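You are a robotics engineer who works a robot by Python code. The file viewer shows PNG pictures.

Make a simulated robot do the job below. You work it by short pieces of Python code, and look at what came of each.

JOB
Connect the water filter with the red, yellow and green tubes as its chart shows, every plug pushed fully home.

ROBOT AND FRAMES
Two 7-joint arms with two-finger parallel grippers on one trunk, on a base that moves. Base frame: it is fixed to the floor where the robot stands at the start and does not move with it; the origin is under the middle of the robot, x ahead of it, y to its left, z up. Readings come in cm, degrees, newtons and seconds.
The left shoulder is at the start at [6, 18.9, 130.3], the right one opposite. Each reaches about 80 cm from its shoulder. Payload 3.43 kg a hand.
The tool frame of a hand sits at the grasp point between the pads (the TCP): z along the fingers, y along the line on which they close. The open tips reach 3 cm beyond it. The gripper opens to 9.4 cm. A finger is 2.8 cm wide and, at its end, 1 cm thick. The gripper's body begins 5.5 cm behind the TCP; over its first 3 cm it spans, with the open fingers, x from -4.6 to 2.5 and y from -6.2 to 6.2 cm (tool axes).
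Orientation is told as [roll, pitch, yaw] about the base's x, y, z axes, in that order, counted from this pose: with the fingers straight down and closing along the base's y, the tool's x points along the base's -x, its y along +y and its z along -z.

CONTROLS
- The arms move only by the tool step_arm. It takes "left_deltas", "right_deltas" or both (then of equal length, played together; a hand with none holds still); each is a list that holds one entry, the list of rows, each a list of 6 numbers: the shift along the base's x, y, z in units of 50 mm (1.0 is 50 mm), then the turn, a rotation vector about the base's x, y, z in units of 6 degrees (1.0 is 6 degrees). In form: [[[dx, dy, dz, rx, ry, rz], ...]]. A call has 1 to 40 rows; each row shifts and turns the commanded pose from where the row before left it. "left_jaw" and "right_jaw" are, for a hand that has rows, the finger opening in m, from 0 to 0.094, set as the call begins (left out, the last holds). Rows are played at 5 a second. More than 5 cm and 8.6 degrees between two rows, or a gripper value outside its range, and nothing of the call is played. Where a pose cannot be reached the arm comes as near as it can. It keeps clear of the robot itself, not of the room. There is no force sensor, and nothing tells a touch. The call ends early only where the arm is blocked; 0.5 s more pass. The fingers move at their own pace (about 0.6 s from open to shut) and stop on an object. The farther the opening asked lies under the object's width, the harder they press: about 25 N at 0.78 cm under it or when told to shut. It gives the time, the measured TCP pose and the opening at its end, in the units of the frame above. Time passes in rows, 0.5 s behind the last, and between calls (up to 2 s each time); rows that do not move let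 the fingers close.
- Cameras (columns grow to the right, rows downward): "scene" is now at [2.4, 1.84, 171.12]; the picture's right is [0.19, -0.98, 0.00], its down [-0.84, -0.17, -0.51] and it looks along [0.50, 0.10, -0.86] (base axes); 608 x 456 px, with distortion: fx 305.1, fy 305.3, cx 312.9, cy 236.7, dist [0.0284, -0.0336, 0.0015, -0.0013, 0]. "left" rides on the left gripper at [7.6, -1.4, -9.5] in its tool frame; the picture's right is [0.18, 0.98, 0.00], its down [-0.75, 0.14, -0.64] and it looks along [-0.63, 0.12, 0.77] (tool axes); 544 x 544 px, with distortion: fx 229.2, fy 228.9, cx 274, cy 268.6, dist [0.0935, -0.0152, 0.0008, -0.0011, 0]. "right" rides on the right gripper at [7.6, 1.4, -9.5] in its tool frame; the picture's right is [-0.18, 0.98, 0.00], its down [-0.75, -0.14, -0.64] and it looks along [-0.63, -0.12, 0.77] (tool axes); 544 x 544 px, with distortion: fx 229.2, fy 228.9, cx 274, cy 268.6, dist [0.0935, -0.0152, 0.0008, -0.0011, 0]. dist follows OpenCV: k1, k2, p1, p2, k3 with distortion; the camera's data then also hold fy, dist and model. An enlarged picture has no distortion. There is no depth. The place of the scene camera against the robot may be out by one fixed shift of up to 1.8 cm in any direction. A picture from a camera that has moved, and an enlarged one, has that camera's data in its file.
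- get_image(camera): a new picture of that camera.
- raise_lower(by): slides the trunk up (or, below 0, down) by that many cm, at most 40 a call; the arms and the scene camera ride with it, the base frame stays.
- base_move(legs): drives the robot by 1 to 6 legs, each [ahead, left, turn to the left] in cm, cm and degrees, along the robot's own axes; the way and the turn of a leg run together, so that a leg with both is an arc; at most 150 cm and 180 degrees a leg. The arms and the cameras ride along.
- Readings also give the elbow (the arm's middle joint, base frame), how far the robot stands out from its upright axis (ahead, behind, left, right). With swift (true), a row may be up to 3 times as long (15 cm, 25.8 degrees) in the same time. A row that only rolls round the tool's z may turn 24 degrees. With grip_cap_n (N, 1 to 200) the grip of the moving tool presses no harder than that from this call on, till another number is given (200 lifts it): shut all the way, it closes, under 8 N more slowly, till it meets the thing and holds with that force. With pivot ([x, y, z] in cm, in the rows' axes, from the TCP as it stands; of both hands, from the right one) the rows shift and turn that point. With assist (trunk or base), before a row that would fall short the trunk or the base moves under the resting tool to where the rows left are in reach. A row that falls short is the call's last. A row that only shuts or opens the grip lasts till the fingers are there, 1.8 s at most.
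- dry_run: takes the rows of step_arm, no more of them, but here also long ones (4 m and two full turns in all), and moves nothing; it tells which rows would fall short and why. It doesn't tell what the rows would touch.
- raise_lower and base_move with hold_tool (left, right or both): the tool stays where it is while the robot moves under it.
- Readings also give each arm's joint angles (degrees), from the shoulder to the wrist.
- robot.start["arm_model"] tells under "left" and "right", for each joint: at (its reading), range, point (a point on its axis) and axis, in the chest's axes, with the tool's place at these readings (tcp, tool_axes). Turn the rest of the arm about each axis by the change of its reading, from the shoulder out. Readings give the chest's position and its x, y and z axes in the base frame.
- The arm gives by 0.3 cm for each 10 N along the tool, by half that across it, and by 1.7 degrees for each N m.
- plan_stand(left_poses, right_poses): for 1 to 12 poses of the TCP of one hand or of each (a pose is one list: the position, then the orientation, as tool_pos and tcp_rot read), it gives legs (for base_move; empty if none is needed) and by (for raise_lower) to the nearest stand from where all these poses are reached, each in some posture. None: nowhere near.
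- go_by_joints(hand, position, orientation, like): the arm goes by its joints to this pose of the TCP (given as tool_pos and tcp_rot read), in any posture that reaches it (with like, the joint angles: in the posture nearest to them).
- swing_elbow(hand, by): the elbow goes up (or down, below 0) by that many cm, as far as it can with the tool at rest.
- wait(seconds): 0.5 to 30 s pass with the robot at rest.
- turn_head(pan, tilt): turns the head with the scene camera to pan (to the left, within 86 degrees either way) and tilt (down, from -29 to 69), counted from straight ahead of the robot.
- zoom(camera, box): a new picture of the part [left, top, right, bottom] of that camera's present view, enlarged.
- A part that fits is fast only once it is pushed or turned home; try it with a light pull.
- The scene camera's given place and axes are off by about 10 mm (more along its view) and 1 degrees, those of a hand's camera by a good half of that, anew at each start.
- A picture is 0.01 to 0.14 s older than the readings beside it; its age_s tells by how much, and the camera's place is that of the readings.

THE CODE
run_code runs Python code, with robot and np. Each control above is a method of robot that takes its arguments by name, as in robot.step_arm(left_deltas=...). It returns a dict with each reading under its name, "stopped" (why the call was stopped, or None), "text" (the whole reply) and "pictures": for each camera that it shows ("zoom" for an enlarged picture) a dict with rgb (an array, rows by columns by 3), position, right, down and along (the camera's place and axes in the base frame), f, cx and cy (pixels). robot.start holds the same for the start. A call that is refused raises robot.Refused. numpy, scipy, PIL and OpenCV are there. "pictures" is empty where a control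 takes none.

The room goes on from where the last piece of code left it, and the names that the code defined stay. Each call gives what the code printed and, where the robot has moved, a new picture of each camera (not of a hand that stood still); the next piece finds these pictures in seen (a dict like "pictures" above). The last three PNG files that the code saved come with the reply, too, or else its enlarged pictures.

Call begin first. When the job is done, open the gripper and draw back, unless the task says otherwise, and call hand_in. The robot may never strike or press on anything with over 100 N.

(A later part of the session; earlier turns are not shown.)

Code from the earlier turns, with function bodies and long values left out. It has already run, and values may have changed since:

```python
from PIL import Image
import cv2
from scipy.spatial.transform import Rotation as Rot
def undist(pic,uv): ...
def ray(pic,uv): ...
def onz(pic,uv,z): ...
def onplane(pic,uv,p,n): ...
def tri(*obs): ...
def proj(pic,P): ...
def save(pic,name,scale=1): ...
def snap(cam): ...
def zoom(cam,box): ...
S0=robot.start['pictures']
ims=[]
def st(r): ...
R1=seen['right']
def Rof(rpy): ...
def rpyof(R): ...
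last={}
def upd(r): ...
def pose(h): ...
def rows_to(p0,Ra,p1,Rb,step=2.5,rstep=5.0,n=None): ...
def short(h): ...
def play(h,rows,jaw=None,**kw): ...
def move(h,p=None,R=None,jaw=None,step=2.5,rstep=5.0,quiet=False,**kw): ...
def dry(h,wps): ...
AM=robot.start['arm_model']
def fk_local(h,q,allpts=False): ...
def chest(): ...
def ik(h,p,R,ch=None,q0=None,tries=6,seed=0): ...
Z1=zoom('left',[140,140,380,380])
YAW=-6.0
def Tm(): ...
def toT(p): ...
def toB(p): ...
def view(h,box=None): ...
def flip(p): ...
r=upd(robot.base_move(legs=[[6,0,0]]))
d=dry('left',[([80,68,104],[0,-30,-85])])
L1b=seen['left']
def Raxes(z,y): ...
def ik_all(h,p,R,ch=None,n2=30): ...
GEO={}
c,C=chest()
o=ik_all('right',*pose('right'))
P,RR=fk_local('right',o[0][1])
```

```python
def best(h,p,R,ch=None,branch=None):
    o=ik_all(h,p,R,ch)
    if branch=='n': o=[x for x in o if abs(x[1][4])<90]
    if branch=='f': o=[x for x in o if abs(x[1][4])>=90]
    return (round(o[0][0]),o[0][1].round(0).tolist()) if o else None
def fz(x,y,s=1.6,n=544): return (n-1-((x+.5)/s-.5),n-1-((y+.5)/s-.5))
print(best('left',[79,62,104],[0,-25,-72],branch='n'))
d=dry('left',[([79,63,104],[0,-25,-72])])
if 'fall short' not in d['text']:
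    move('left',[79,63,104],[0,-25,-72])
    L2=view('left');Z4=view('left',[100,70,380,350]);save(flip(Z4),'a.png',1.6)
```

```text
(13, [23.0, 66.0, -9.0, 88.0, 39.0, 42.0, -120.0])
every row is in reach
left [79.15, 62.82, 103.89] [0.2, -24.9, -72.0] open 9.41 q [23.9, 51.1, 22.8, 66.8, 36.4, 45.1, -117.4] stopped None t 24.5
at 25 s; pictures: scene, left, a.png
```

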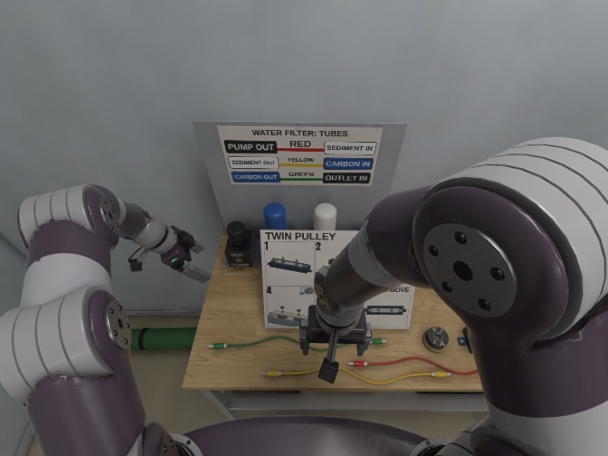

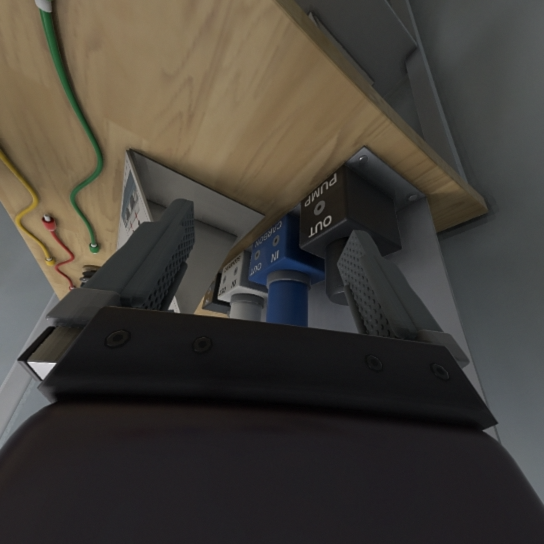

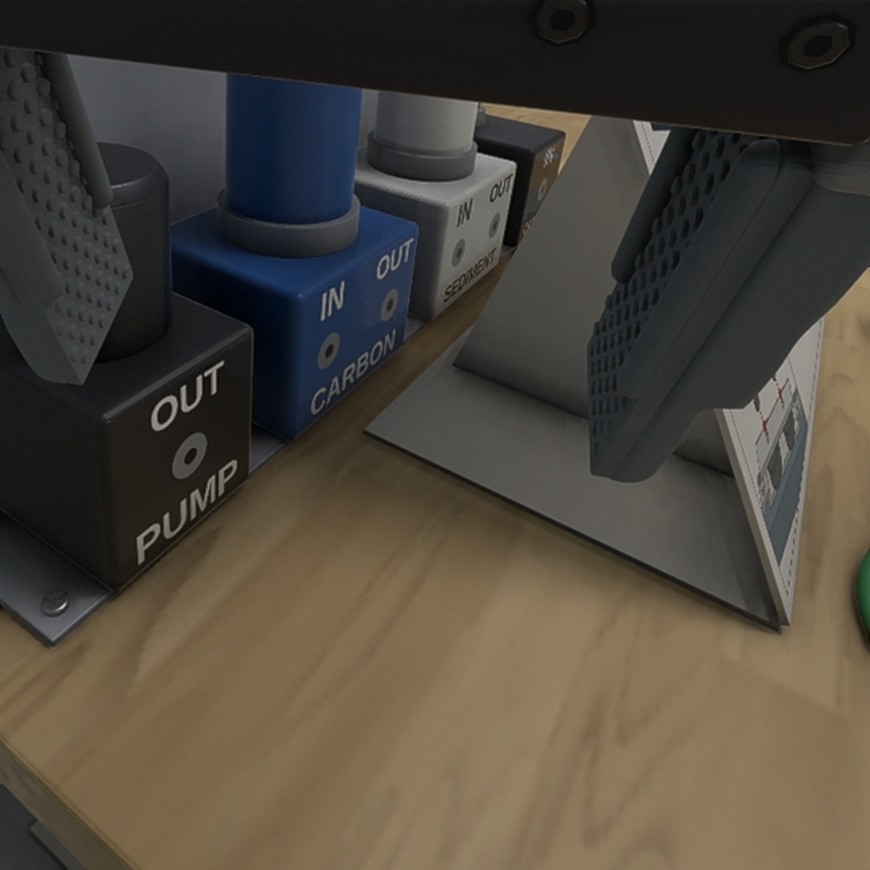

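```python
pp=dict(signFL=((812,797),(781,631)),plateBL=((454,584),(364,433)),strutB=((557,543),(454,364)),pump=((283,560),(190,456)),cin=((425,502),(329,351)),cout=((494,474),(390,304)),sin=((579,439),(458,253)),
 basecorner=((152,690),(50,646)),screw=((159,662),(55,604)),pumpTL=((213,500),(105,418)),pumpTR=((348,459),(251,328)))
for k,(a,b) in pp.items():
    p,e=tri((Z1,fz(*a)),(Z4,fz(*b)));print(k,p.round(2),toT(p).round(2),e)
zs=zoom('scene',[240,200,440,350]);save(zs,'b.png',1.4)
```

```text
signFL [66.49 45.86 84.74] [61.33 52.56 84.74] [0.09, 0.09]
plateBL [85.69 44.01 84.9 ] [80.62 52.72 84.9 ] [0.14, 0.14]
strutB [83.89 35.3  84.9 ] [79.74 43.87 84.9 ] [0.06, 0.06]
pump [88.93 54.23 89.22] [82.77 63.23 89.22] [0.1, 0.1]
cin [87.96 44.35 89.22] [82.84 53.3  89.22] [0.09, 0.09]
cout [87.39 38.11 89.19] [82.93 47.04 89.19] [0.05, 0.05]
sin [86.47 28.93 89.21] [82.97 37.81 89.21] [0.11, 0.11]
basecorner [89.82 60.95 85.2 ] [82.95 70.   85.2 ] [0.13, 0.13]
screw [90.74 59.84 85.54] [83.99 69.   85.54] [0.1, 0.1]
pumpTL [89.08 58.39 93.73] [82.49 67.39 93.73] [0.1, 0.1]
pumpTR [88.77 50.29 93.24] [83.03 59.29 93.24] [0.12, 0.12]
at 25 s; pictures: b.png
```

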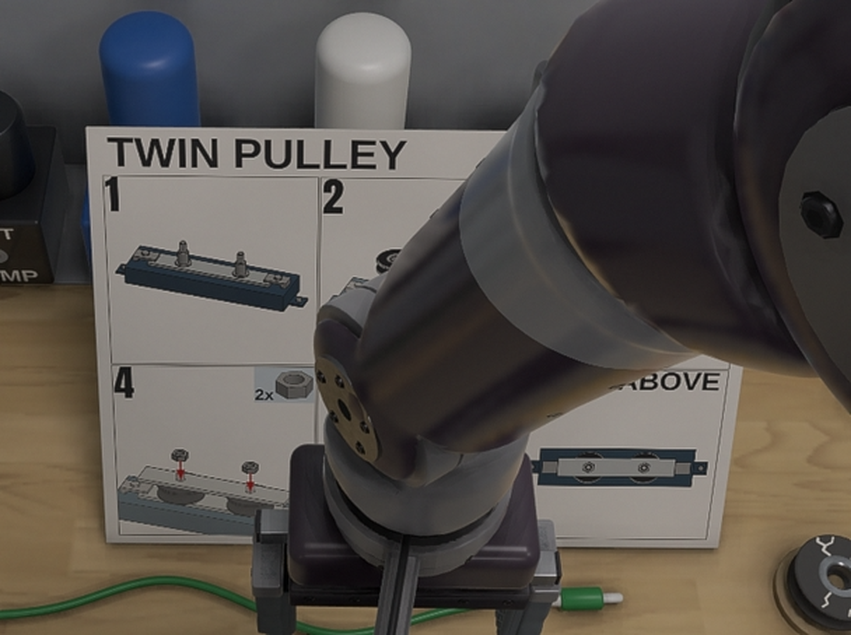

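```python
move('left',[62,72,110],[0,-10,-72])
print(best('left',[50,68,110],[0,-15,-125],branch='n'))
d=dry('left',[([50,68,110],[0,-15,-120])])
if 'fall short' not in d['text']:
    move('left',[50,68,110],[0,-15,-120])
    L3=view('left');save(flip(L3),'a.png',1.6)
def Rsign(beta,sgn,ang=30):
    a=np.radians(ang);b=np.radians(beta)
    z=np.cos(b)*np.array([-np.sin(a),0,-np.cos(a)])+np.sin(b)*np.array([0,1,0])
    return Tm()@Raxes(z,[sgn*np.cos(a),0,-sgn*np.sin(a)])
res=[]
for bu in (22,25):
  for bv in (25,32,39,46,53,60):
    for hd in (0,15,30):
      for cz in (125,133,141):
        for beta in (-15,0,15):
          for sgn in (1,-1):
            b=toB([bu,bv,0]);o=ik_all('right',toB([75.5,31,108.8]),Rsign(beta,sgn),[b[0],b[1],cz,hd-6],n2=8)
            if o: res.append((round(o[0][0],1),bu,bv,hd,cz,beta,sgn,o[0][1].round(0).tolist()))
res.sort(reverse=True)
for hd in (0,15,30):
    for x in [x for x in res if x[3]==hd][:5]: print(x)
    print([x for x in res if x[3]==hd and x[5]==0][:2])
```

```text
left [61.92, 72.19, 110.02] [-0.3, -10.1, -71.9] open 9.41 q [38.4, 19.6, 32.6, 98.8, 18.1, 33.0, -119.9] stopped None t 26.9
(5, [41.0, -10.0, 66.0, 96.0, 7.0, 43.0, -167.0])
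every row is in reach
left [49.99, 67.93, 109.97] [0.4, -15.2, -120.1] open 9.41 q [42.4, 6.1, 41.0, 114.1, 11.8, 33.2, -167.2] stopped None t 29.9
(np.float64(8.2), 25, 25, 0, 125, 15, 1, [-20.0, 69.0, 9.0, 29.0, -156.0, -96.0, -68.0])
(np.float64(8.2), 25, 25, 0, 125, 15, -1, [-20.0, 69.0, 9.0, 29.0, -156.0, -96.0, 112.0])
(np.float64(8.0), 25, 25, 0, 133, 15, 1, [-20.0, 86.0, -9.0, 39.0, -156.0, -88.0, -72.0])
(np.float64(8.0), 25, 25, 0, 133, 15, -1, [-20.0, 86.0, -9.0, 39.0, -156.0, -88.0, 108.0])
(np.float64(5.4), 25, 32, 0, 141, 15, 1, [-13.0, 92.0, -9.0, 43.0, -159.0, -81.0, -81.0])
[(np.float64(-6.9), 25, 32, 0, 125, 0, 1, [-18.0, 68.0, 9.0, 32.0, -171.0, -101.0, -72.0]), (np.float64(-6.9), 25, 32, 0, 125, 0, -1, [-18.0, 68.0, 9.0, 32.0, -171.0, -101.0, 108.0])]
(np.float64(9.8), 25, 25, 15, 141, 15, 1, [-4.0, 84.0, -9.0, 63.0, -154.0, -68.0, -82.0])
(np.float64(9.8), 25, 25, 15, 141, 15, -1, [-4.0, 84.0, -9.0, 63.0, -154.0, -68.0, 98.0])
(np.float64(9.1), 25, 25, 15, 133, 15, 1, [-4.0, 72.0, -9.0, 71.0, -155.0, -72.0, -80.0])
(np.float64(9.1), 25, 25, 15, 133, 15, -1, [-4.0, 72.0, -9.0, 71.0, -155.0, -72.0, 100.0])
(np.float64(8.3), 25, 25, 15, 125, 15, 1, [-4.0, 62.0, -9.0, 73.0, -156.0, -79.0, -77.0])
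[(np.float64(-3.8), 25, 25, 15, 141, 0, 1, [-10.0, 88.0, -9.0, 51.0, -168.0, -78.0, -71.0]), (np.float64(-3.8), 25, 25, 15, 141, 0, -1, [-10.0, 88.0, -9.0, 51.0, -168.0, -78.0, 109.0])]
(np.float64(11.4), 25, 25, 30, 141, 15, 1, [13.0, 76.0, -9.0, 82.0, -153.0, -58.0, -89.0])
(np.float64(11.4), 25, 25, 30, 141, 15, -1, [13.0, 76.0, -9.0, 82.0, -153.0, -58.0, 91.0])
(np.float64(10.0), 25, 25, 30, 133, 15, 1, [13.0, 64.0, -9.0, 89.0, -154.0, -63.0, -86.0])
(np.float64(10.0), 25, 25, 30, 133, 15, -1, [13.0, 64.0, -9.0, 89.0, -154.0, -63.0, 94.0])
(np.float64(9.4), 25, 60, 30, 141, -15, 1, [43.0, 75.0, -9.0, 86.0, 155.0, -57.0, -87.0])
[(np.float64(-1.3), 25, 46, 30, 141, 0, 1, [32.0, 73.0, -9.0, 89.0, -1.0, 56.0, 89.0]), (np.float64(-1.3), 25, 46, 30, 141, 0, -1, [32.0, 73.0, -9.0, 89.0, -1.0, 56.0, -91.0])]
at 30 s; pictures: scene, left, a.png
```

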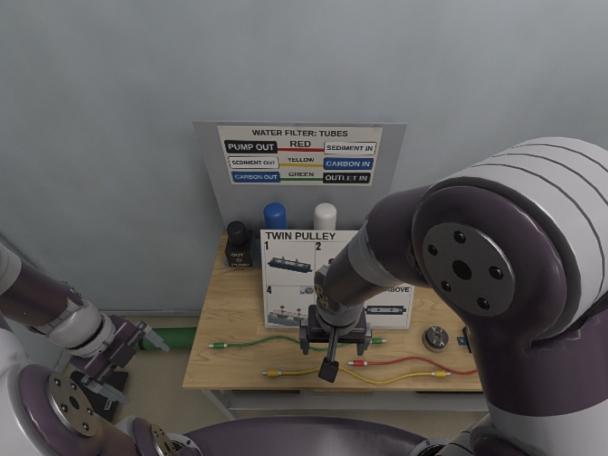

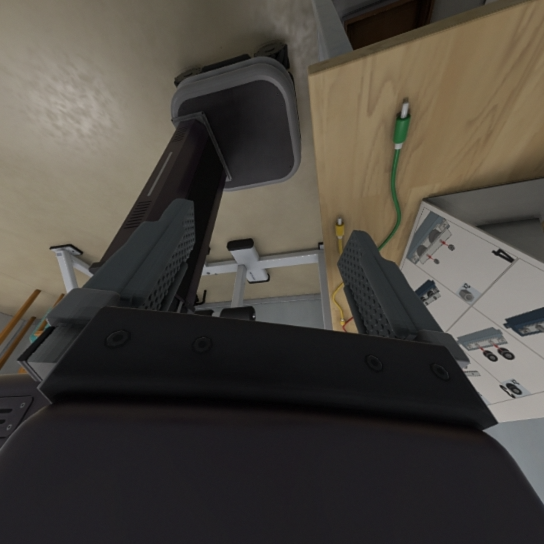

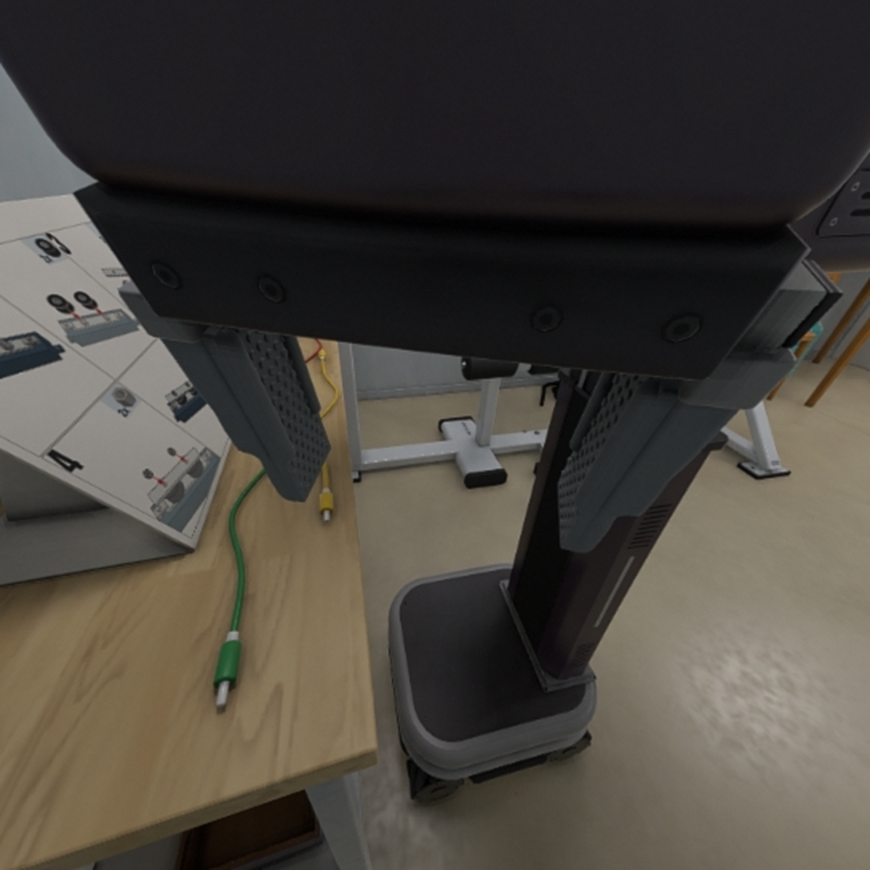

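```python
p,e=tri((S0['left'],(293,236)),(S0['scene'],(205,243)));print('tray corner',toT(p).round(1),e)
p,e=tri((S0['left'],(134,198)),(S0['right'],(331,196)));print('slat',toT(p).round(1),e)
p,e=tri((S0['left'],(208,251)),(S0['scene'],(272,247)));print('slat2',toT(p).round(1),e)
p,e=tri((S0['right'],(156,191)),(S0['scene'],(454,334)));print('shelf FR',toT(p).round(1),e)
p,e=tri((S0['right'],(156,191)),(R1,(115,206)));print('shelf FR',toT(p).round(1),e)
p,e=tri((S0['left'],(297,222)),(L3,(313,0)));print('x',toT(p).round(1),e)
print('table corner',toT(onz(L3,(308,75),84.7)),toT(onz(L3,(320,240),84.7)))
print('wheels',toT(onz(L3,(283,43),0)),toT(onz(L3,(176,78),0)))
for z in (20,25,30,35): print(z,toT(onz(L3,(300,140),z)).round(1),toT(onz(L3,(230,60),z)).round(1),toT(onz(L3,(260,186),z)).round(1))
print(toT(last['chest position']))
print('table back', toT(onz(L2,(490,210),84.7)),toT(onz(ims[2],(506,309),85.2)), 'board',toT(onz(L2,(430,195),85)))
```

```text
tray corner [50.9 66.4 53.1] [0.95, 0.95]
slat [54.7 15.8 46.3] [0.47, 0.47]
slat2 [60.4 39.3 53.9] [2.41, 2.41]
shelf FR [ 48.9 -45.1  41.8] [0.98, 0.98]
shelf FR [ 47.4 -41.4  49. ] [0.07, 0.07]
x [48.9 69.8 41.6] [2.01, 2.01]
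table corner [45.25516766 72.80500831 84.7       ] [44.67724981 46.21676791 84.7       ]
wheels [37.63157373 58.14636441  0.        ] [-6.23385373 57.88232666  0.        ]
20 [40.1 34.5 20. ] [22.  62.4 20. ] [18.3 17.9 20. ]
25 [40.4 37.  25. ] [23.1 63.5 25. ] [19.7 21.3 25. ]
30 [40.6 39.5 30. ] [24.3 64.5 30. ] [21.  24.6 30. ]
35 [40.9 42.  35. ] [25.5 65.5 35. ] [22.4 27.9 35. ]
[ 18.24870342  40.28821197 130.28      ]
table back [105.57384848  73.20744856  84.7       ] [103.32186526 -46.63891007  85.2       ] board [96.07254584 70.29984786 85.        ]
at 30 s; pictures: none, as the robot has not moved
```

```python
res=[]
for bu in (26,29):
  for bv in (12,18,24,30):
    for hd in (0,10,20):
      for cz in (133,141):
        for beta in (10,15):
            b=toB([bu,bv,0]);ms=[]
            for z in (108.8,119):
                o=ik_all('right',toB([75.5,31,z]),Rsign(beta,1),[b[0],b[1],cz,hd-6],n2=8)
                o=[x for x in o if abs(x[1][4])>90 and 0<x[1][2]<45]
                ms.append((min(x[0] for x in o) if o else -99, o[0][1].round(0).tolist() if o else None))
            res.append((round(float(min(ms[0][0],ms[1][0])),1),bu,bv,hd,cz,beta,ms[0][1]))
res.sort(key=lambda t:-t[0])
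for hd in (0,10,20):
    for x in [x for x in res if x[3]==hd][:5]: print(x)
```

```text
(9.0, 29, 24, 0, 141, 15, [-22.0, 80.0, 9.0, 41.0, -154.0, -74.0, -76.0])
(7.9, 29, 24, 0, 133, 15, [-22.0, 68.0, 9.0, 51.0, -154.0, -77.0, -75.0])
(7.4, 26, 24, 0, 133, 15, [-21.0, 76.0, 9.0, 31.0, -155.0, -87.0, -71.0])
(7.1, 29, 18, 0, 133, 10, [-29.0, 81.0, 9.0, 21.0, -157.0, -91.0, -62.0])
(6.6, 29, 30, 0, 141, 15, [-16.0, 75.0, 9.0, 53.0, -156.0, -70.0, -83.0])
(12.9, 29, 12, 10, 141, 15, [-24.0, 91.0, 9.0, 17.0, -151.0, -82.0, -61.0])
(12.6, 29, 12, 10, 133, 15, [-24.0, 74.0, 9.0, 37.0, -151.0, -80.0, -63.0])
(11.3, 29, 18, 10, 141, 15, [-18.0, 78.0, 9.0, 47.0, -151.0, -69.0, -74.0])
(11.1, 29, 18, 10, 133, 15, [-18.0, 66.0, 9.0, 56.0, -151.0, -72.0, -72.0])
(10.7, 26, 18, 10, 141, 15, [-17.0, 87.0, 9.0, 25.0, -153.0, -81.0, -69.0])
(12.9, 29, 12, 20, 133, 15, [-14.0, 65.0, 9.0, 57.0, -149.0, -69.0, -69.0])
(12.6, 26, 12, 20, 141, 15, [-12.0, 85.0, 9.0, 31.0, -151.0, -76.0, -66.0])
(12.3, 26, 12, 20, 133, 15, [-12.0, 71.0, 9.0, 44.0, -151.0, -77.0, -66.0])
(12.3, 29, 18, 20, 141, 15, [-8.0, 71.0, 9.0, 64.0, -149.0, -61.0, -79.0])
(11.3, 29, 18, 20, 133, 15, [-8.0, 59.0, 9.0, 70.0, -150.0, -65.0, -77.0])
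at 30 s; pictures: none, as the robot has not moved
```

```python
def base_to(u,v,hd,**kw):
    """u,v in the table frame, hd relative to table"""
    x,y,h=last['robot x, y, heading'];t=toB([u,v,0])
    d=Rot.from_euler('z',-h,degrees=True).apply([t[0]-x,t[1]-y,0]);turn=hd+YAW-h
    if abs(turn)>3:
        legs=[[float(d[0]),float(d[1]),0.],[0.,0.,float(turn)]]
    else: legs=[[float(d[0]),float(d[1]),float(turn)]]
    r=upd(robot.base_move(legs=legs,**kw));x,y,h=r['robot x, y, heading'];print('base',toT([x,y,0])[:2].round(1),round(h-YAW,1),r['stopped']);return r
def trunk_to(z,**kw):
    r=upd(robot.raise_lower(by=float(z-last['chest position'][2]),**kw));print('chest',r['chest position'],r['stopped']);return r
move('left',[50,80,114],[0,0,-6])
trunk_to(138)
base_to(0,20,10)
st(last)
x,y,h=last['robot x, y, heading'];bT=toT([x,y,0])
pre=toB(np.array([75.5,31,120])-np.array([28,20,0])+bT)
o=[x for x in ik_all('right',pre,Rsign(15,1)) if abs(x[1][4])>90 and 15<x[1][2]<30];print(pre,o[0])
```

```text
left [50.03, 79.78, 114.15] [-0.1, 0.2, -6.0] open 9.41 q [56.1, 6.5, 31.4, 112.2, -0.3, 30.0, -55.8] stopped None t 35.1
chest [22.5, 38.14, 138.01] None
base [ 0.3 19.6] 10.6 None
stopped None; t 39.3; left_tool_pos [22.04, 65.79, 121.87]; left_tcp_rot [0.0, 0.2, 4.4]; left_opening 9.41; left_joint angles [56.1, 7.6, 29.7, 113.3, -0.3, 29.5, -55.9]; left_elbow [13.73, 51.58, 164.04]; right_tool_pos [30.99, 17.19, 121.43]; right_tcp_rot [0.0, 0.1, 4.5]; right_opening 9.39; right_joint angles [-32.5, 6.7, 23.8, 127.3, -0.1, 22.3, 32.6]; right_elbow [20.13, 9.28, 165.84]; robot x, y, heading [2.32, 19.47, 4.6]; chest position [2.41, 19.85, 138.05]; 
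[ 50.70960313  25.44463884 120.        ] (np.float64(10.790541414315044), array([ -15.04001098,   54.19743016,   15.72413793,   54.34590561,
       -153.20945859,  -78.24602184,  -71.28006571]))
at 39 s; pictures: scene, right, left
```

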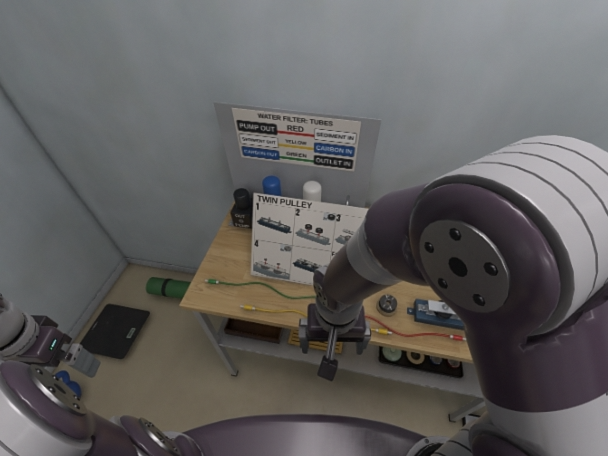

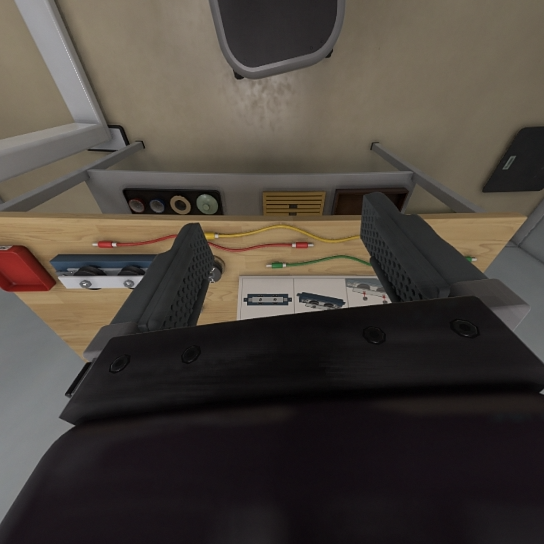

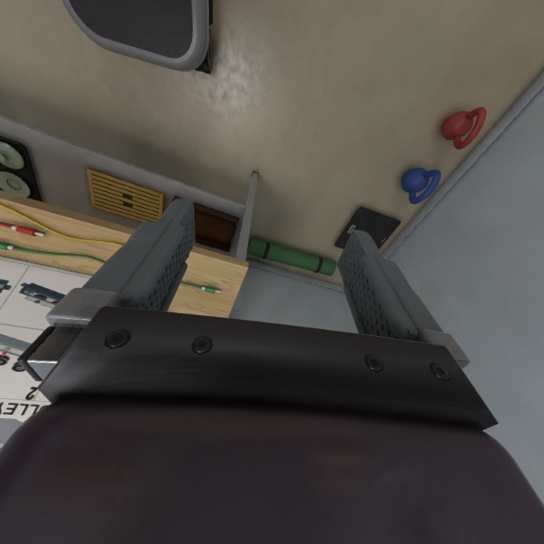

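```python
def sweep(h,q1,n=11):
    c,C=chest();q0=np.array(last[h+'_joint angles'])
    for s in np.linspace(0,1,n):
        P,RR=fk_local(h,q0+(np.array(q1)-q0)*s);print(toT(c+C@P).round(0),end=' ')
    print()
sweep('right',o[0][1])
r=upd(robot.go_by_joints(hand='right',position=[float(v) for v in pre],orientation=[float(v) for v in rpyof(Rsign(15,1))],like=[float(v) for v in o[0][1]]));short('right')
```

```text
[ 29.  20. 122.] [ 36.  24. 122.] [ 43.  29. 123.] [ 47.  34. 125.] [ 49.  38. 127.] [ 50.  41. 128.] [ 49.  43. 128.] [ 48.  42. 126.] [ 48.  40. 124.] [ 47.  36. 122.] [ 48.  31. 120.] 
right [50.75, 25.42, 120.03] [-30.9, 13.0, -103.7] open 9.39 q [-15.0, 56.4, 7.8, 61.0, -153.1, -77.2, -71.9] stopped None t 43.2
at 43 s; pictures: scene, right
```

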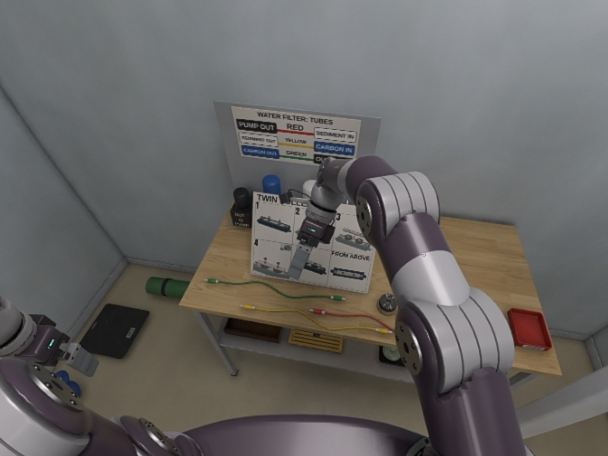

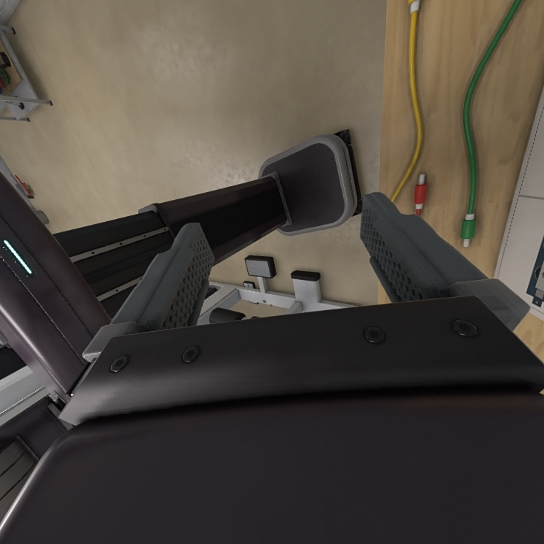

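```python
base_to(18,20,10);short('right');print(toT(pose('right')[0]))
def overlay(pic,lines,name,scale=1.6,pts=()):
    im=cv2.resize(pic['rgb'],None,fx=scale,fy=scale,interpolation=cv2.INTER_CUBIC).copy()
    for L in lines:
        L=np.array(L,float)
        for a,b in zip(L[:-1],L[1:]):
            P=np.linspace(a,b,25);P=P[((P-pic['position'])@pic['along'])>0.45*np.linalg.norm(P-pic['position'],axis=1)]
            if len(P)<2: continue
            q=(proj(pic,P)+.5)*scale-.5
            cv2.polylines(im,[np.round(q*16).astype(np.int32)],False,(255,0,255),1,cv2.LINE_AA,4)
    for P in pts:
        q=(proj(pic,P)[0]+.5)*scale-.5;cv2.circle(im,tuple(int(v) for v in np.round(q*16)),48,(0,255,255),1,cv2.LINE_AA,4)
    Image.fromarray(im).save(name)
card=[toB(p) for p in ([61.1,52.6,85],[76.3,52.6,111.1],[76.3,9.6,111.1],[61.1,9.6,85],[61.1,52.6,85])]
Ra1=view('right');overlay(Ra1,[card],'a.png')
```

```text
base [18.1 20.3] 10.1 None
right [68.7, 23.48, 119.98] [-31.0, 12.9, -104.3] open 9.39 q [-14.9, 56.5, 7.8, 61.0, -153.1, -77.3, -71.9] stopped None t 45.3
[ 65.86932589  30.53247953 119.98      ]
at 45 s; pictures: scene, right, left, a.png
```

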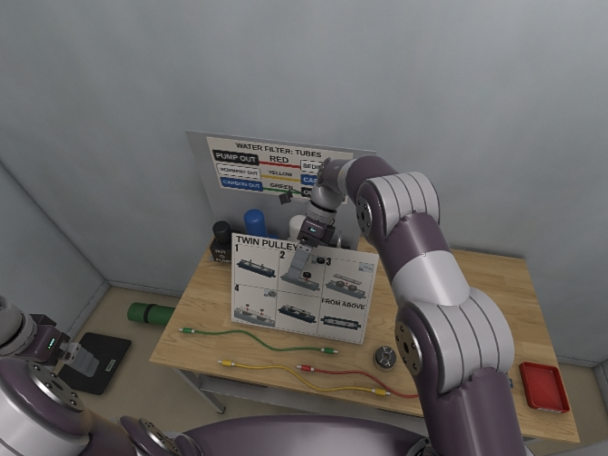

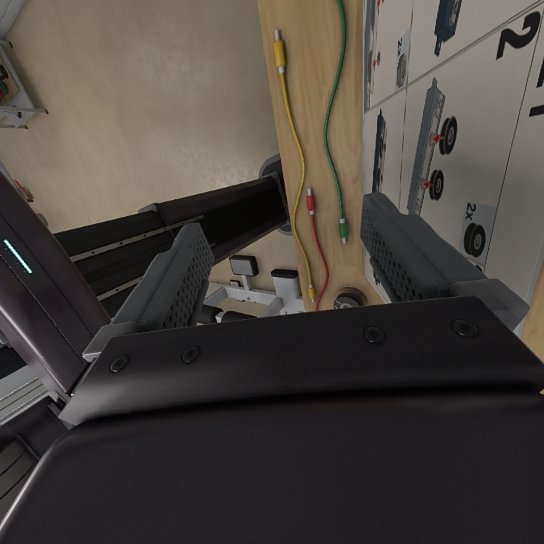

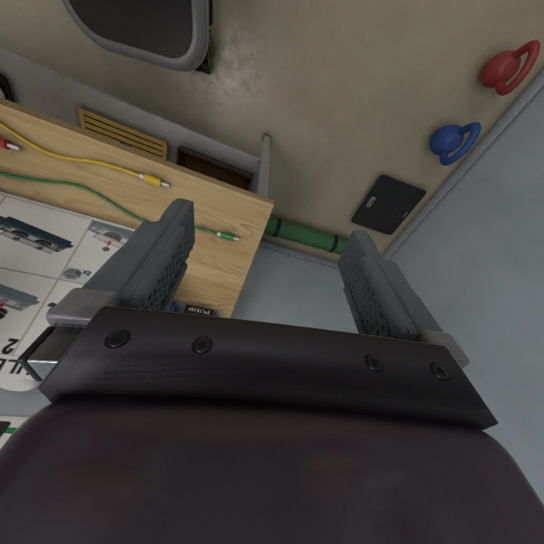

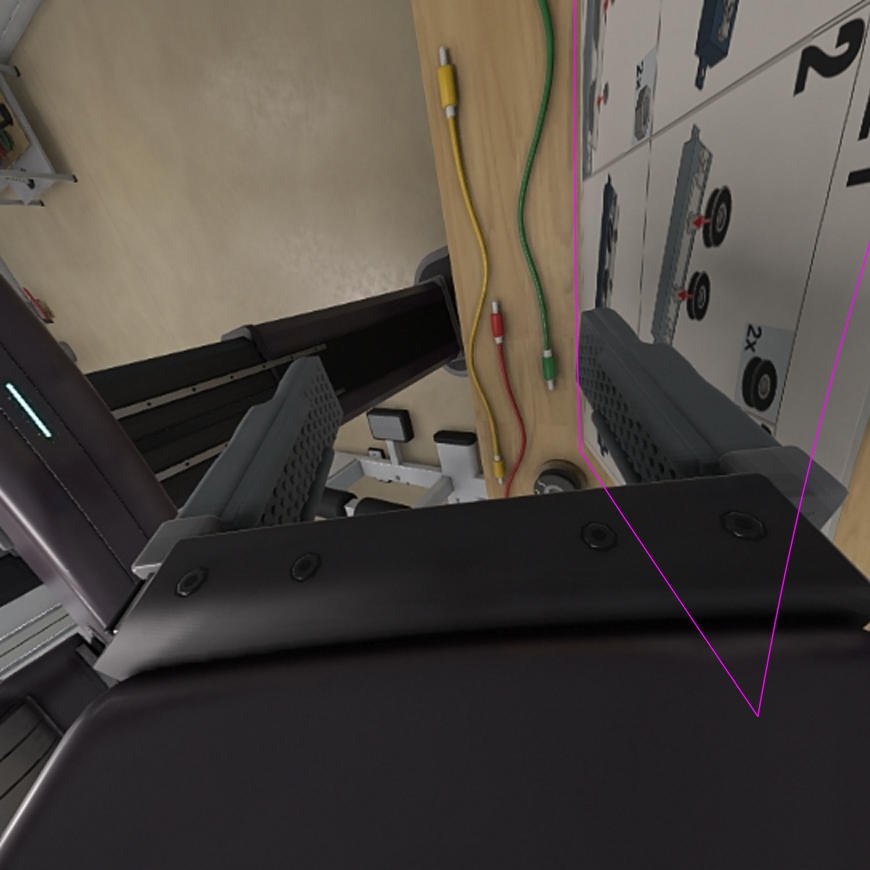

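```python
Za=view('right',[464,200,544,360]);save(Za,'b.png')
trunk_to(140)
base_to(24,20,10);short('right');print(toT(pose('right')[0]))
Ra2=view('right');overlay(Ra2,[card],'a.png')
```

```text
chest [20.19, 18.3, 140.0] None
base [24.1 20. ] 9.8 None
right [74.69, 22.46, 122.48] [-31.0, 13.0, -104.4] open 9.39 q [-15.0, 56.2, 7.6, 61.5, -153.1, -77.1, -71.9] stopped None t 47.9
[ 71.93313108  30.14419269 122.48      ]
at 48 s; pictures: scene, right, left, b.png, a.png
```

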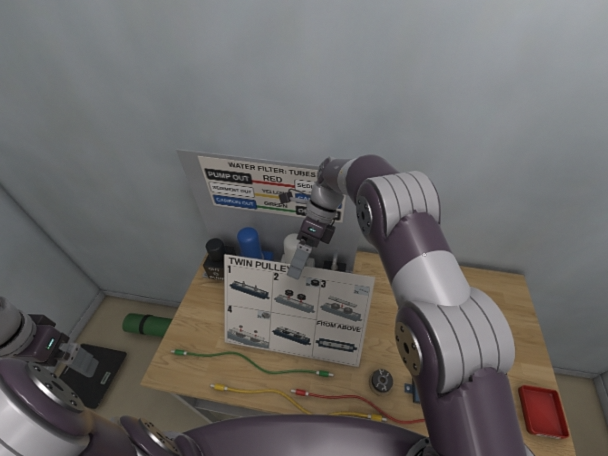

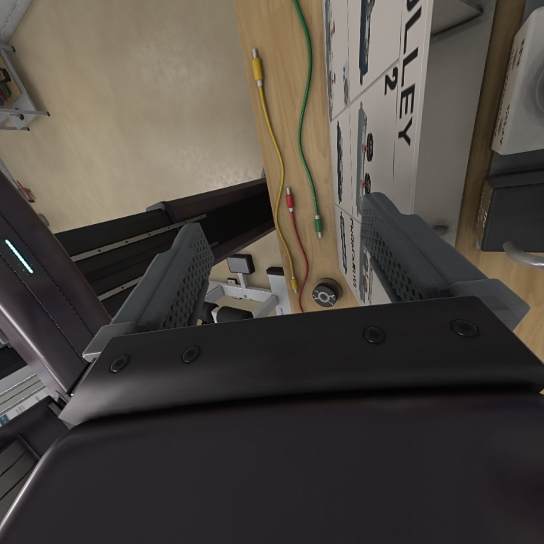

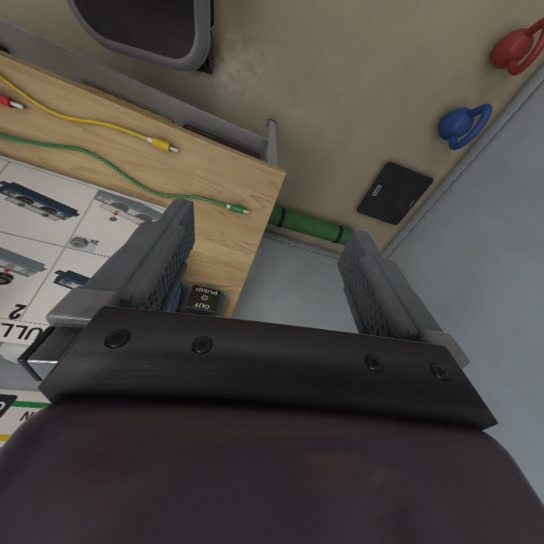

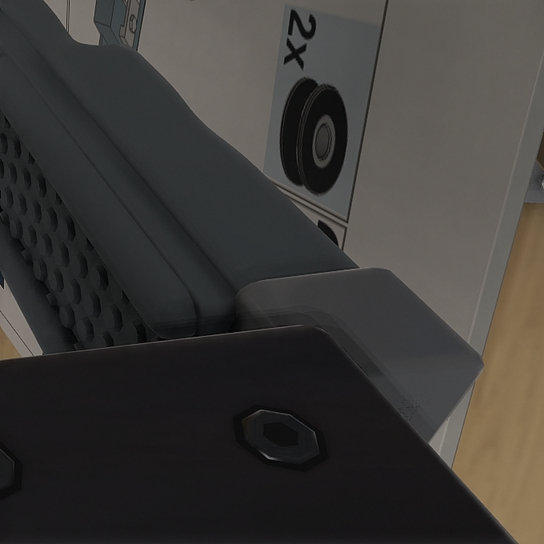

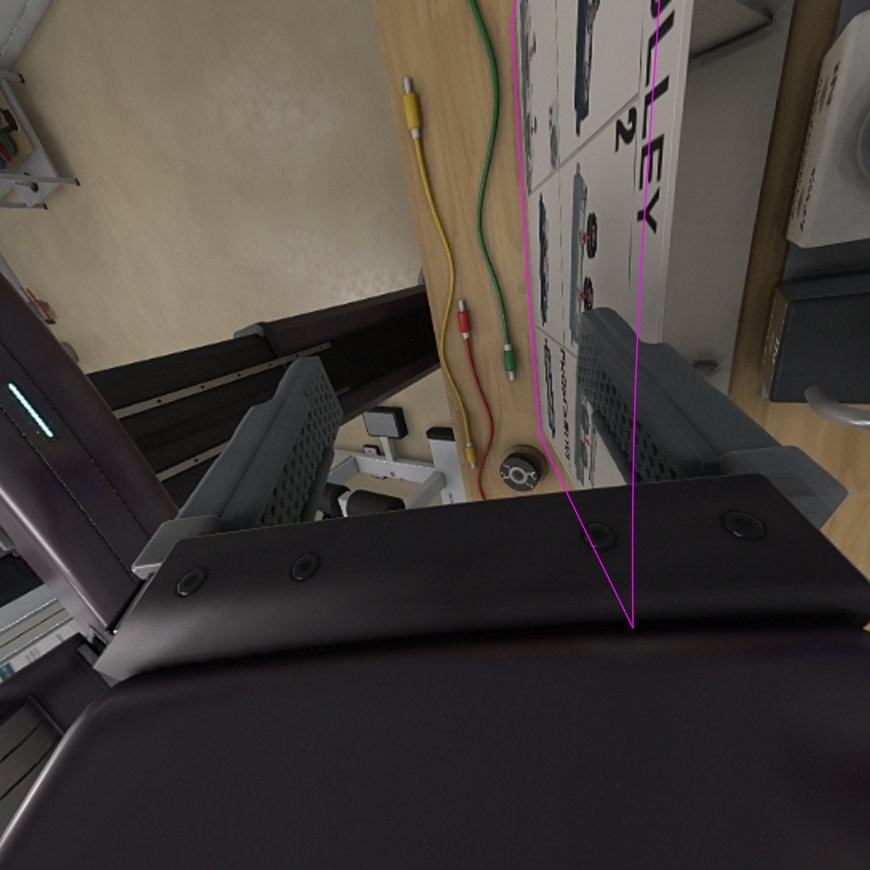

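```python
def uzline(pic,uv):
    o,d=ray(pic,uv);o=toT(o);d=toT(d);n=np.array([-d[2],d[0]]);n/=np.linalg.norm(n);return n,n@o[[0,2]]
def uz(*obs):
    A=[];b=[]
    for p,uv in obs: n,c=uzline(p,uv);A.append(n);b.append(c)
    A=np.array(A);b=np.array(b);x=np.linalg.lstsq(A,b,rcond=None)[0];return x.round(2),(A@x-b).round(2)
S4=seen['scene']
print(uz((Za,(524,200)),(Za,(452,468)),(Ra2,(688/1.6,30/1.6)),(Ra2,(663/1.6,330/1.6))))
print(uz((Za,(524,200)),(Za,(452,468)),(Ra2,(688/1.6,30/1.6)),(Ra2,(663/1.6,330/1.6)),(S4,(224.5,254)),(S4,(375,278)),(S0['scene'],(223,93))))
print(tri((S4,(224.5,254)),(S0['scene'],(223,93))),tri((S4,(375,278)),(S0['scene'],(358,122))))
print('bottom',uz((Ra1,(584/1.6,100/1.6)),(Ra2,(522/1.6,100/1.6)),(Z1,fz(817,790)),(Z4,fz(790,622))))
print('2x label',toT(tri((Za,(347,222)),(Ra2,(623/1.6,310/1.6)))[0]))
base_to(28,20.5,10);short('right');print(toT(pose('right')[0]))
Ra3=view('right');Zb=view('right',[280,0,480,200]);save(Zb,'a.png')
```

```text
(array([ 77.31, 111.46]), array([ 0.02, -0.02,  0.05, -0.05]))
(array([ 77.19, 110.52]), array([-0.33, -0.36,  0.01, -0.1 ,  0.46,  1.14, -0.92]))
(array([ 80.35588402,  45.27830287, 113.07793178]), [0.49, 0.49]) (array([ 75.3126449 ,   3.45934541, 112.93981963]), [0.5, 0.5])
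bottom (array([61.39, 84.19]), array([-0.34, -0.04, -0.03,  0.41]))
2x label [ 75.4842437   31.00464238 116.9675514 ]
base [27.9 20.1] 10.2 None
right [78.58, 22.77, 122.49] [-31.0, 12.9, -104.3] open 9.39 q [-15.0, 56.4, 7.6, 61.3, -153.1, -77.2, -71.9] stopped None t 49.5
[ 75.76941743  30.8591102  122.49      ]
at 49 s; pictures: scene, right, left, a.png
```

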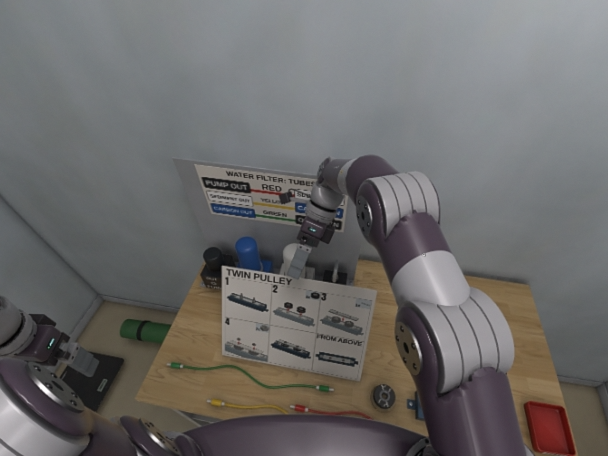

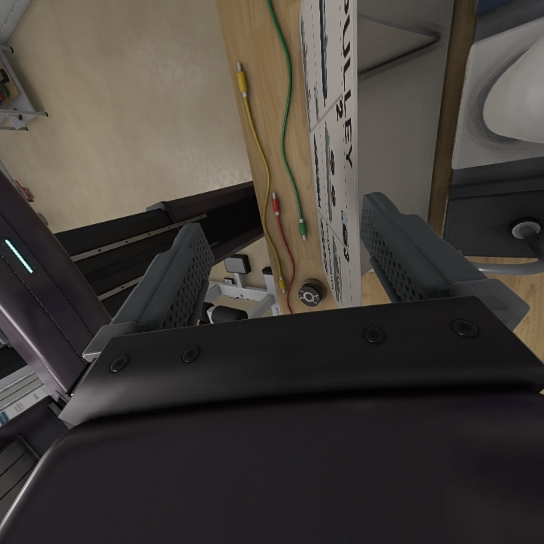

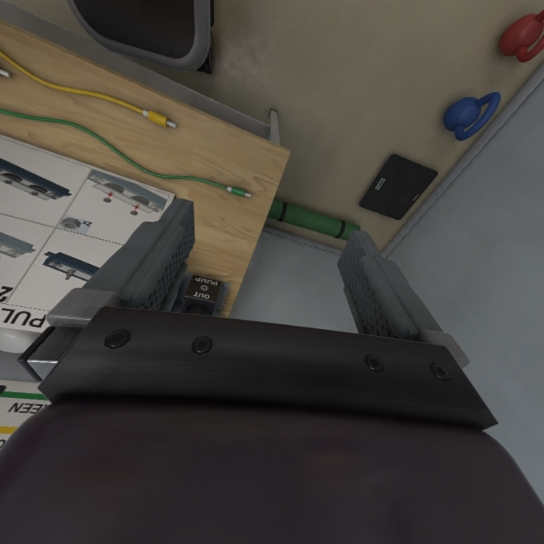

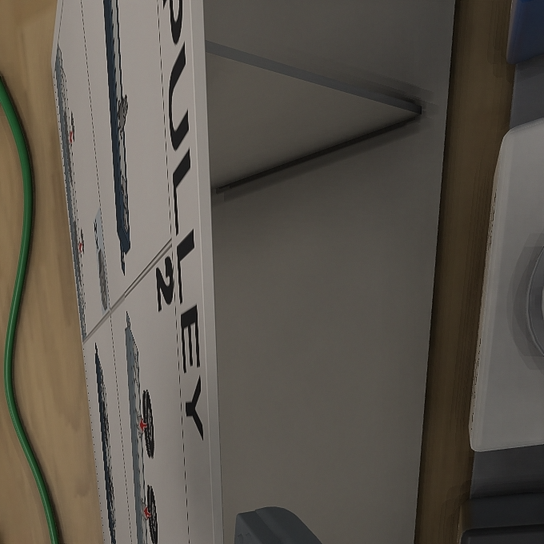

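```python
print(uz((Za,(524,200)),(Za,(452,468)),(Ra2,(688/1.6,30/1.6)),(Ra2,(663/1.6,330/1.6)),(Zb,(205,30)),(Zb,(221,520))))
Rg=Rsign(15,1,30.4)
d=dry('right',[(toB([77.0,31,116]),Rg),(toB([77.2,31,111.6]),Rg),(toB([76.05,31,109.65]),Rg)])
if 'fall short' not in d['text']:
    move('right',toB([77.0,31,116]),Rg,step=1.5)
    move('right',toB([77.6,31,112.4]),Rg,jaw=0.07,step=1)
    Ra4=view('right');overlay(Ra4,[[toB([77.3,55,111.46]),toB([77.3,10,111.46])]],'a.png',pts=[pose('right')[0]])
```

```text
(array([ 77.33, 111.33]), array([ 0.01, -0.03,  0.08, -0.02, -0.05,  0.01]))
every row is in reach
right [79.6, 22.71, 116.1] [-31.0, 12.8, -103.6] open 9.39 q [-14.6, 67.3, 7.1, 53.1, -153.3, -75.9, -73.5] stopped None t 51.0
right [80.45, 22.77, 112.39] [-31.5, 13.2, -103.6] open 6.99 q [-14.2, 76.0, 5.1, 45.6, -153.2, -77.0, -73.6] stopped None t 52.2
at 52 s; pictures: scene, right, a.png
```

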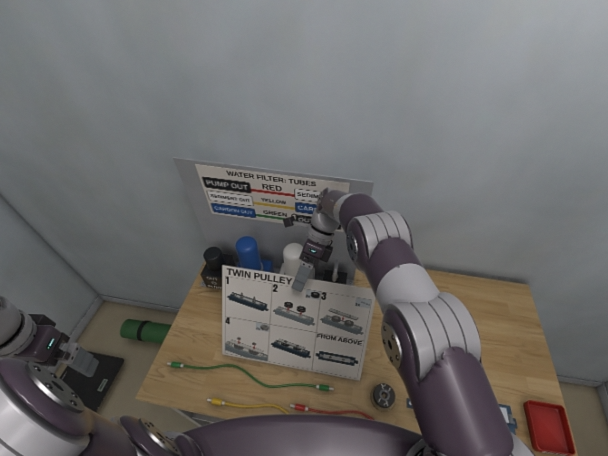

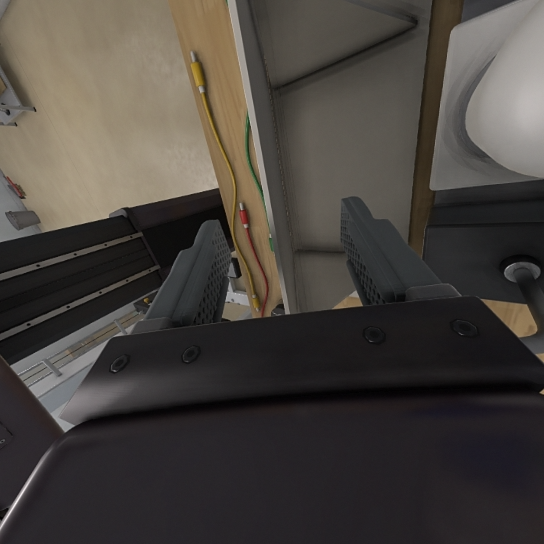

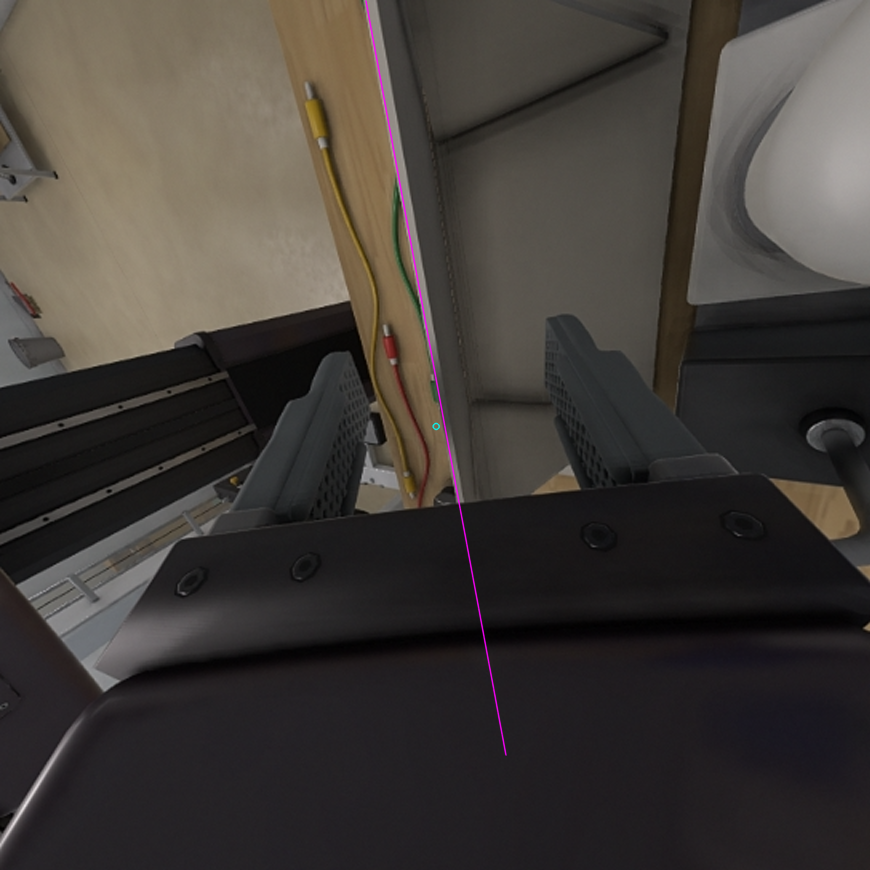

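```python
SG0=view('scene') if False else snap('scene')
move('right',toB([76.1,31,109.7]),Rg,jaw=0.04,step=0.8)
play('right',[[0]*6]*3,jaw=0.016);short('right')
Ra5=view('right');Zc=view('right',[200,160,370,330]);save(Zc,'a.png')
```

```text
right [79.01, 22.75, 109.64] [-30.9, 12.6, -103.4] open 4.0 q [-15.0, 75.2, 8.1, 48.6, -152.8, -71.8, -75.2] stopped None t 53.5
right [79.0, 22.77, 109.77] [-31.2, 12.9, -103.5] open 1.63 q [-14.8, 75.2, 8.1, 48.6, -152.5, -71.9, -75.7] stopped None t 54.4
at 54 s; pictures: scene, right, a.png
```

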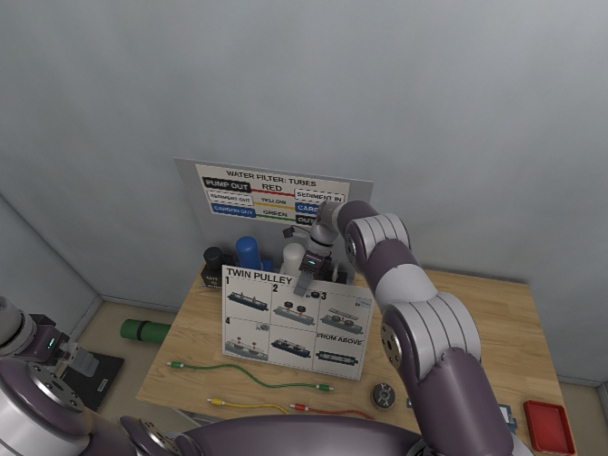

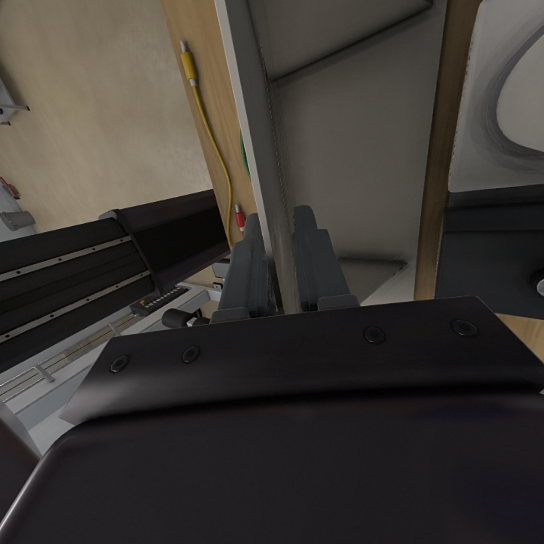

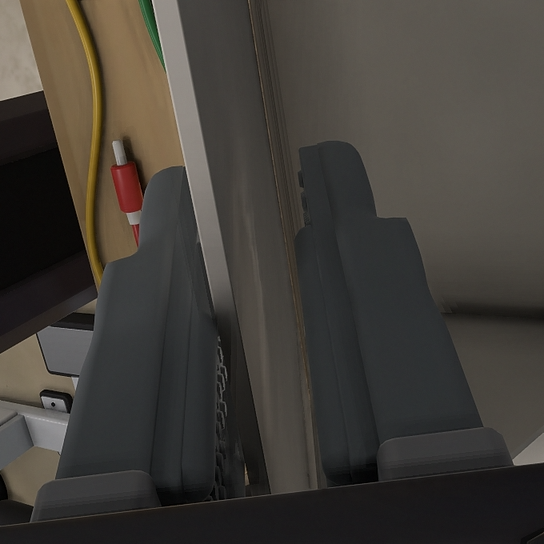

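```python
def bright(p,g=0.6): return (255*(p['rgb']/255.)**g).astype(np.uint8)
Zc=view('right',[235,225,325,315]);save(bright(Zc),'a.png')
p,R=pose('right')
move('right',p-0.5*R[:,1],Rg,step=0.3)
Zd=view('right',[235,225,325,315]);save(bright(Zd),'b.png')
```

```text
right [78.61, 22.88, 109.9] [-31.1, 12.9, -103.9] open 1.63 q [-15.0, 73.1, 9.3, 50.9, -152.0, -70.5, -75.8] stopped None t 55.3
at 55 s; pictures: scene, right, a.png, b.png
```

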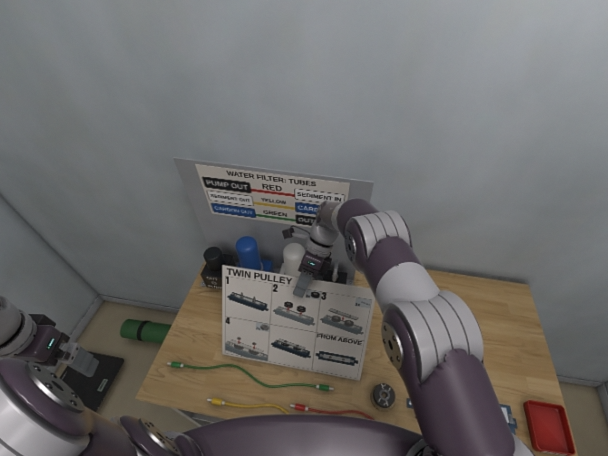

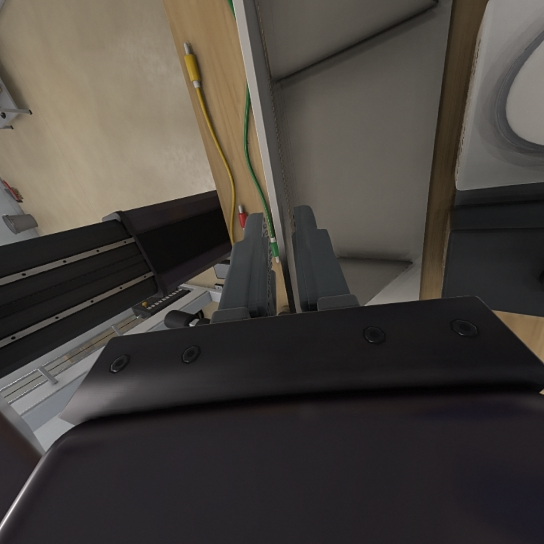

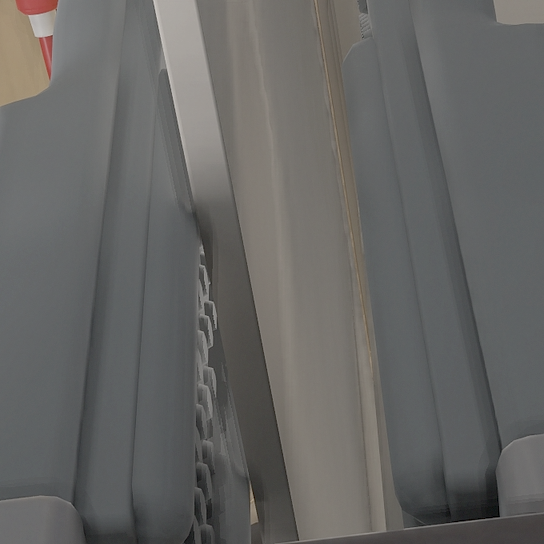

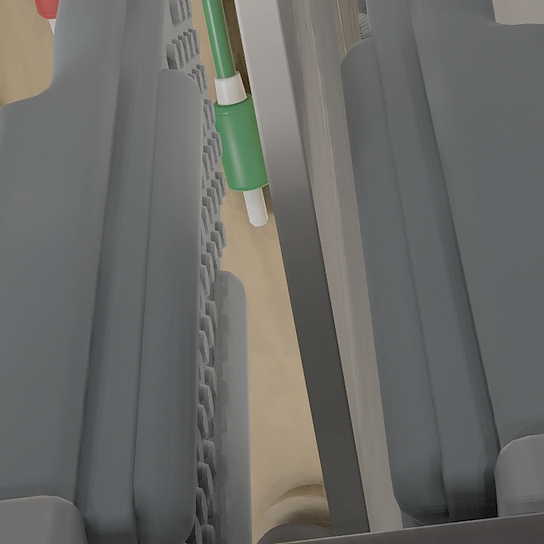

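```python
play('right',[[0]*6]*4,jaw=0.0);short('right')
G0=view('right');SGa=zoom('scene',[200,250,400,400]);pG,RG=pose('right');baseG=list(last['robot x, y, heading']);chestG=list(last['chest position']);qG=list(last['right_joint angles'])
play('right',[[0,0,0.05,0,0,0]]*2);short('right')
G1=view('right');SGb=zoom('scene',[200,250,400,400])
save(np.hstack([G0['rgb'],G1['rgb']]),'a.png');save(np.hstack([SGa['rgb'],SGb['rgb']]),'b.png')
def blend(a,b):
    a=cv2.cvtColor(a['rgb'],cv2.COLOR_RGB2GRAY);b=cv2.cvtColor(b['rgb'],cv2.COLOR_RGB2GRAY);return np.dstack([a,b,b])
save(blend(SGa,SGb),'c.png',1.5)
```

```text
right [78.63, 22.9, 109.87] [-31.1, 13.0, -103.8] open 0.73 q [-15.0, 73.2, 9.2, 50.8, -151.9, -70.5, -76.0] stopped None t 56.4
right [78.49, 22.86, 110.43] [-30.8, 12.8, -104.0] open 0.73 q [-15.2, 72.2, 9.4, 51.6, -152.1, -70.2, -75.5] stopped None t 57.1
at 57 s; pictures: scene, right, a.png, b.png, c.png
```

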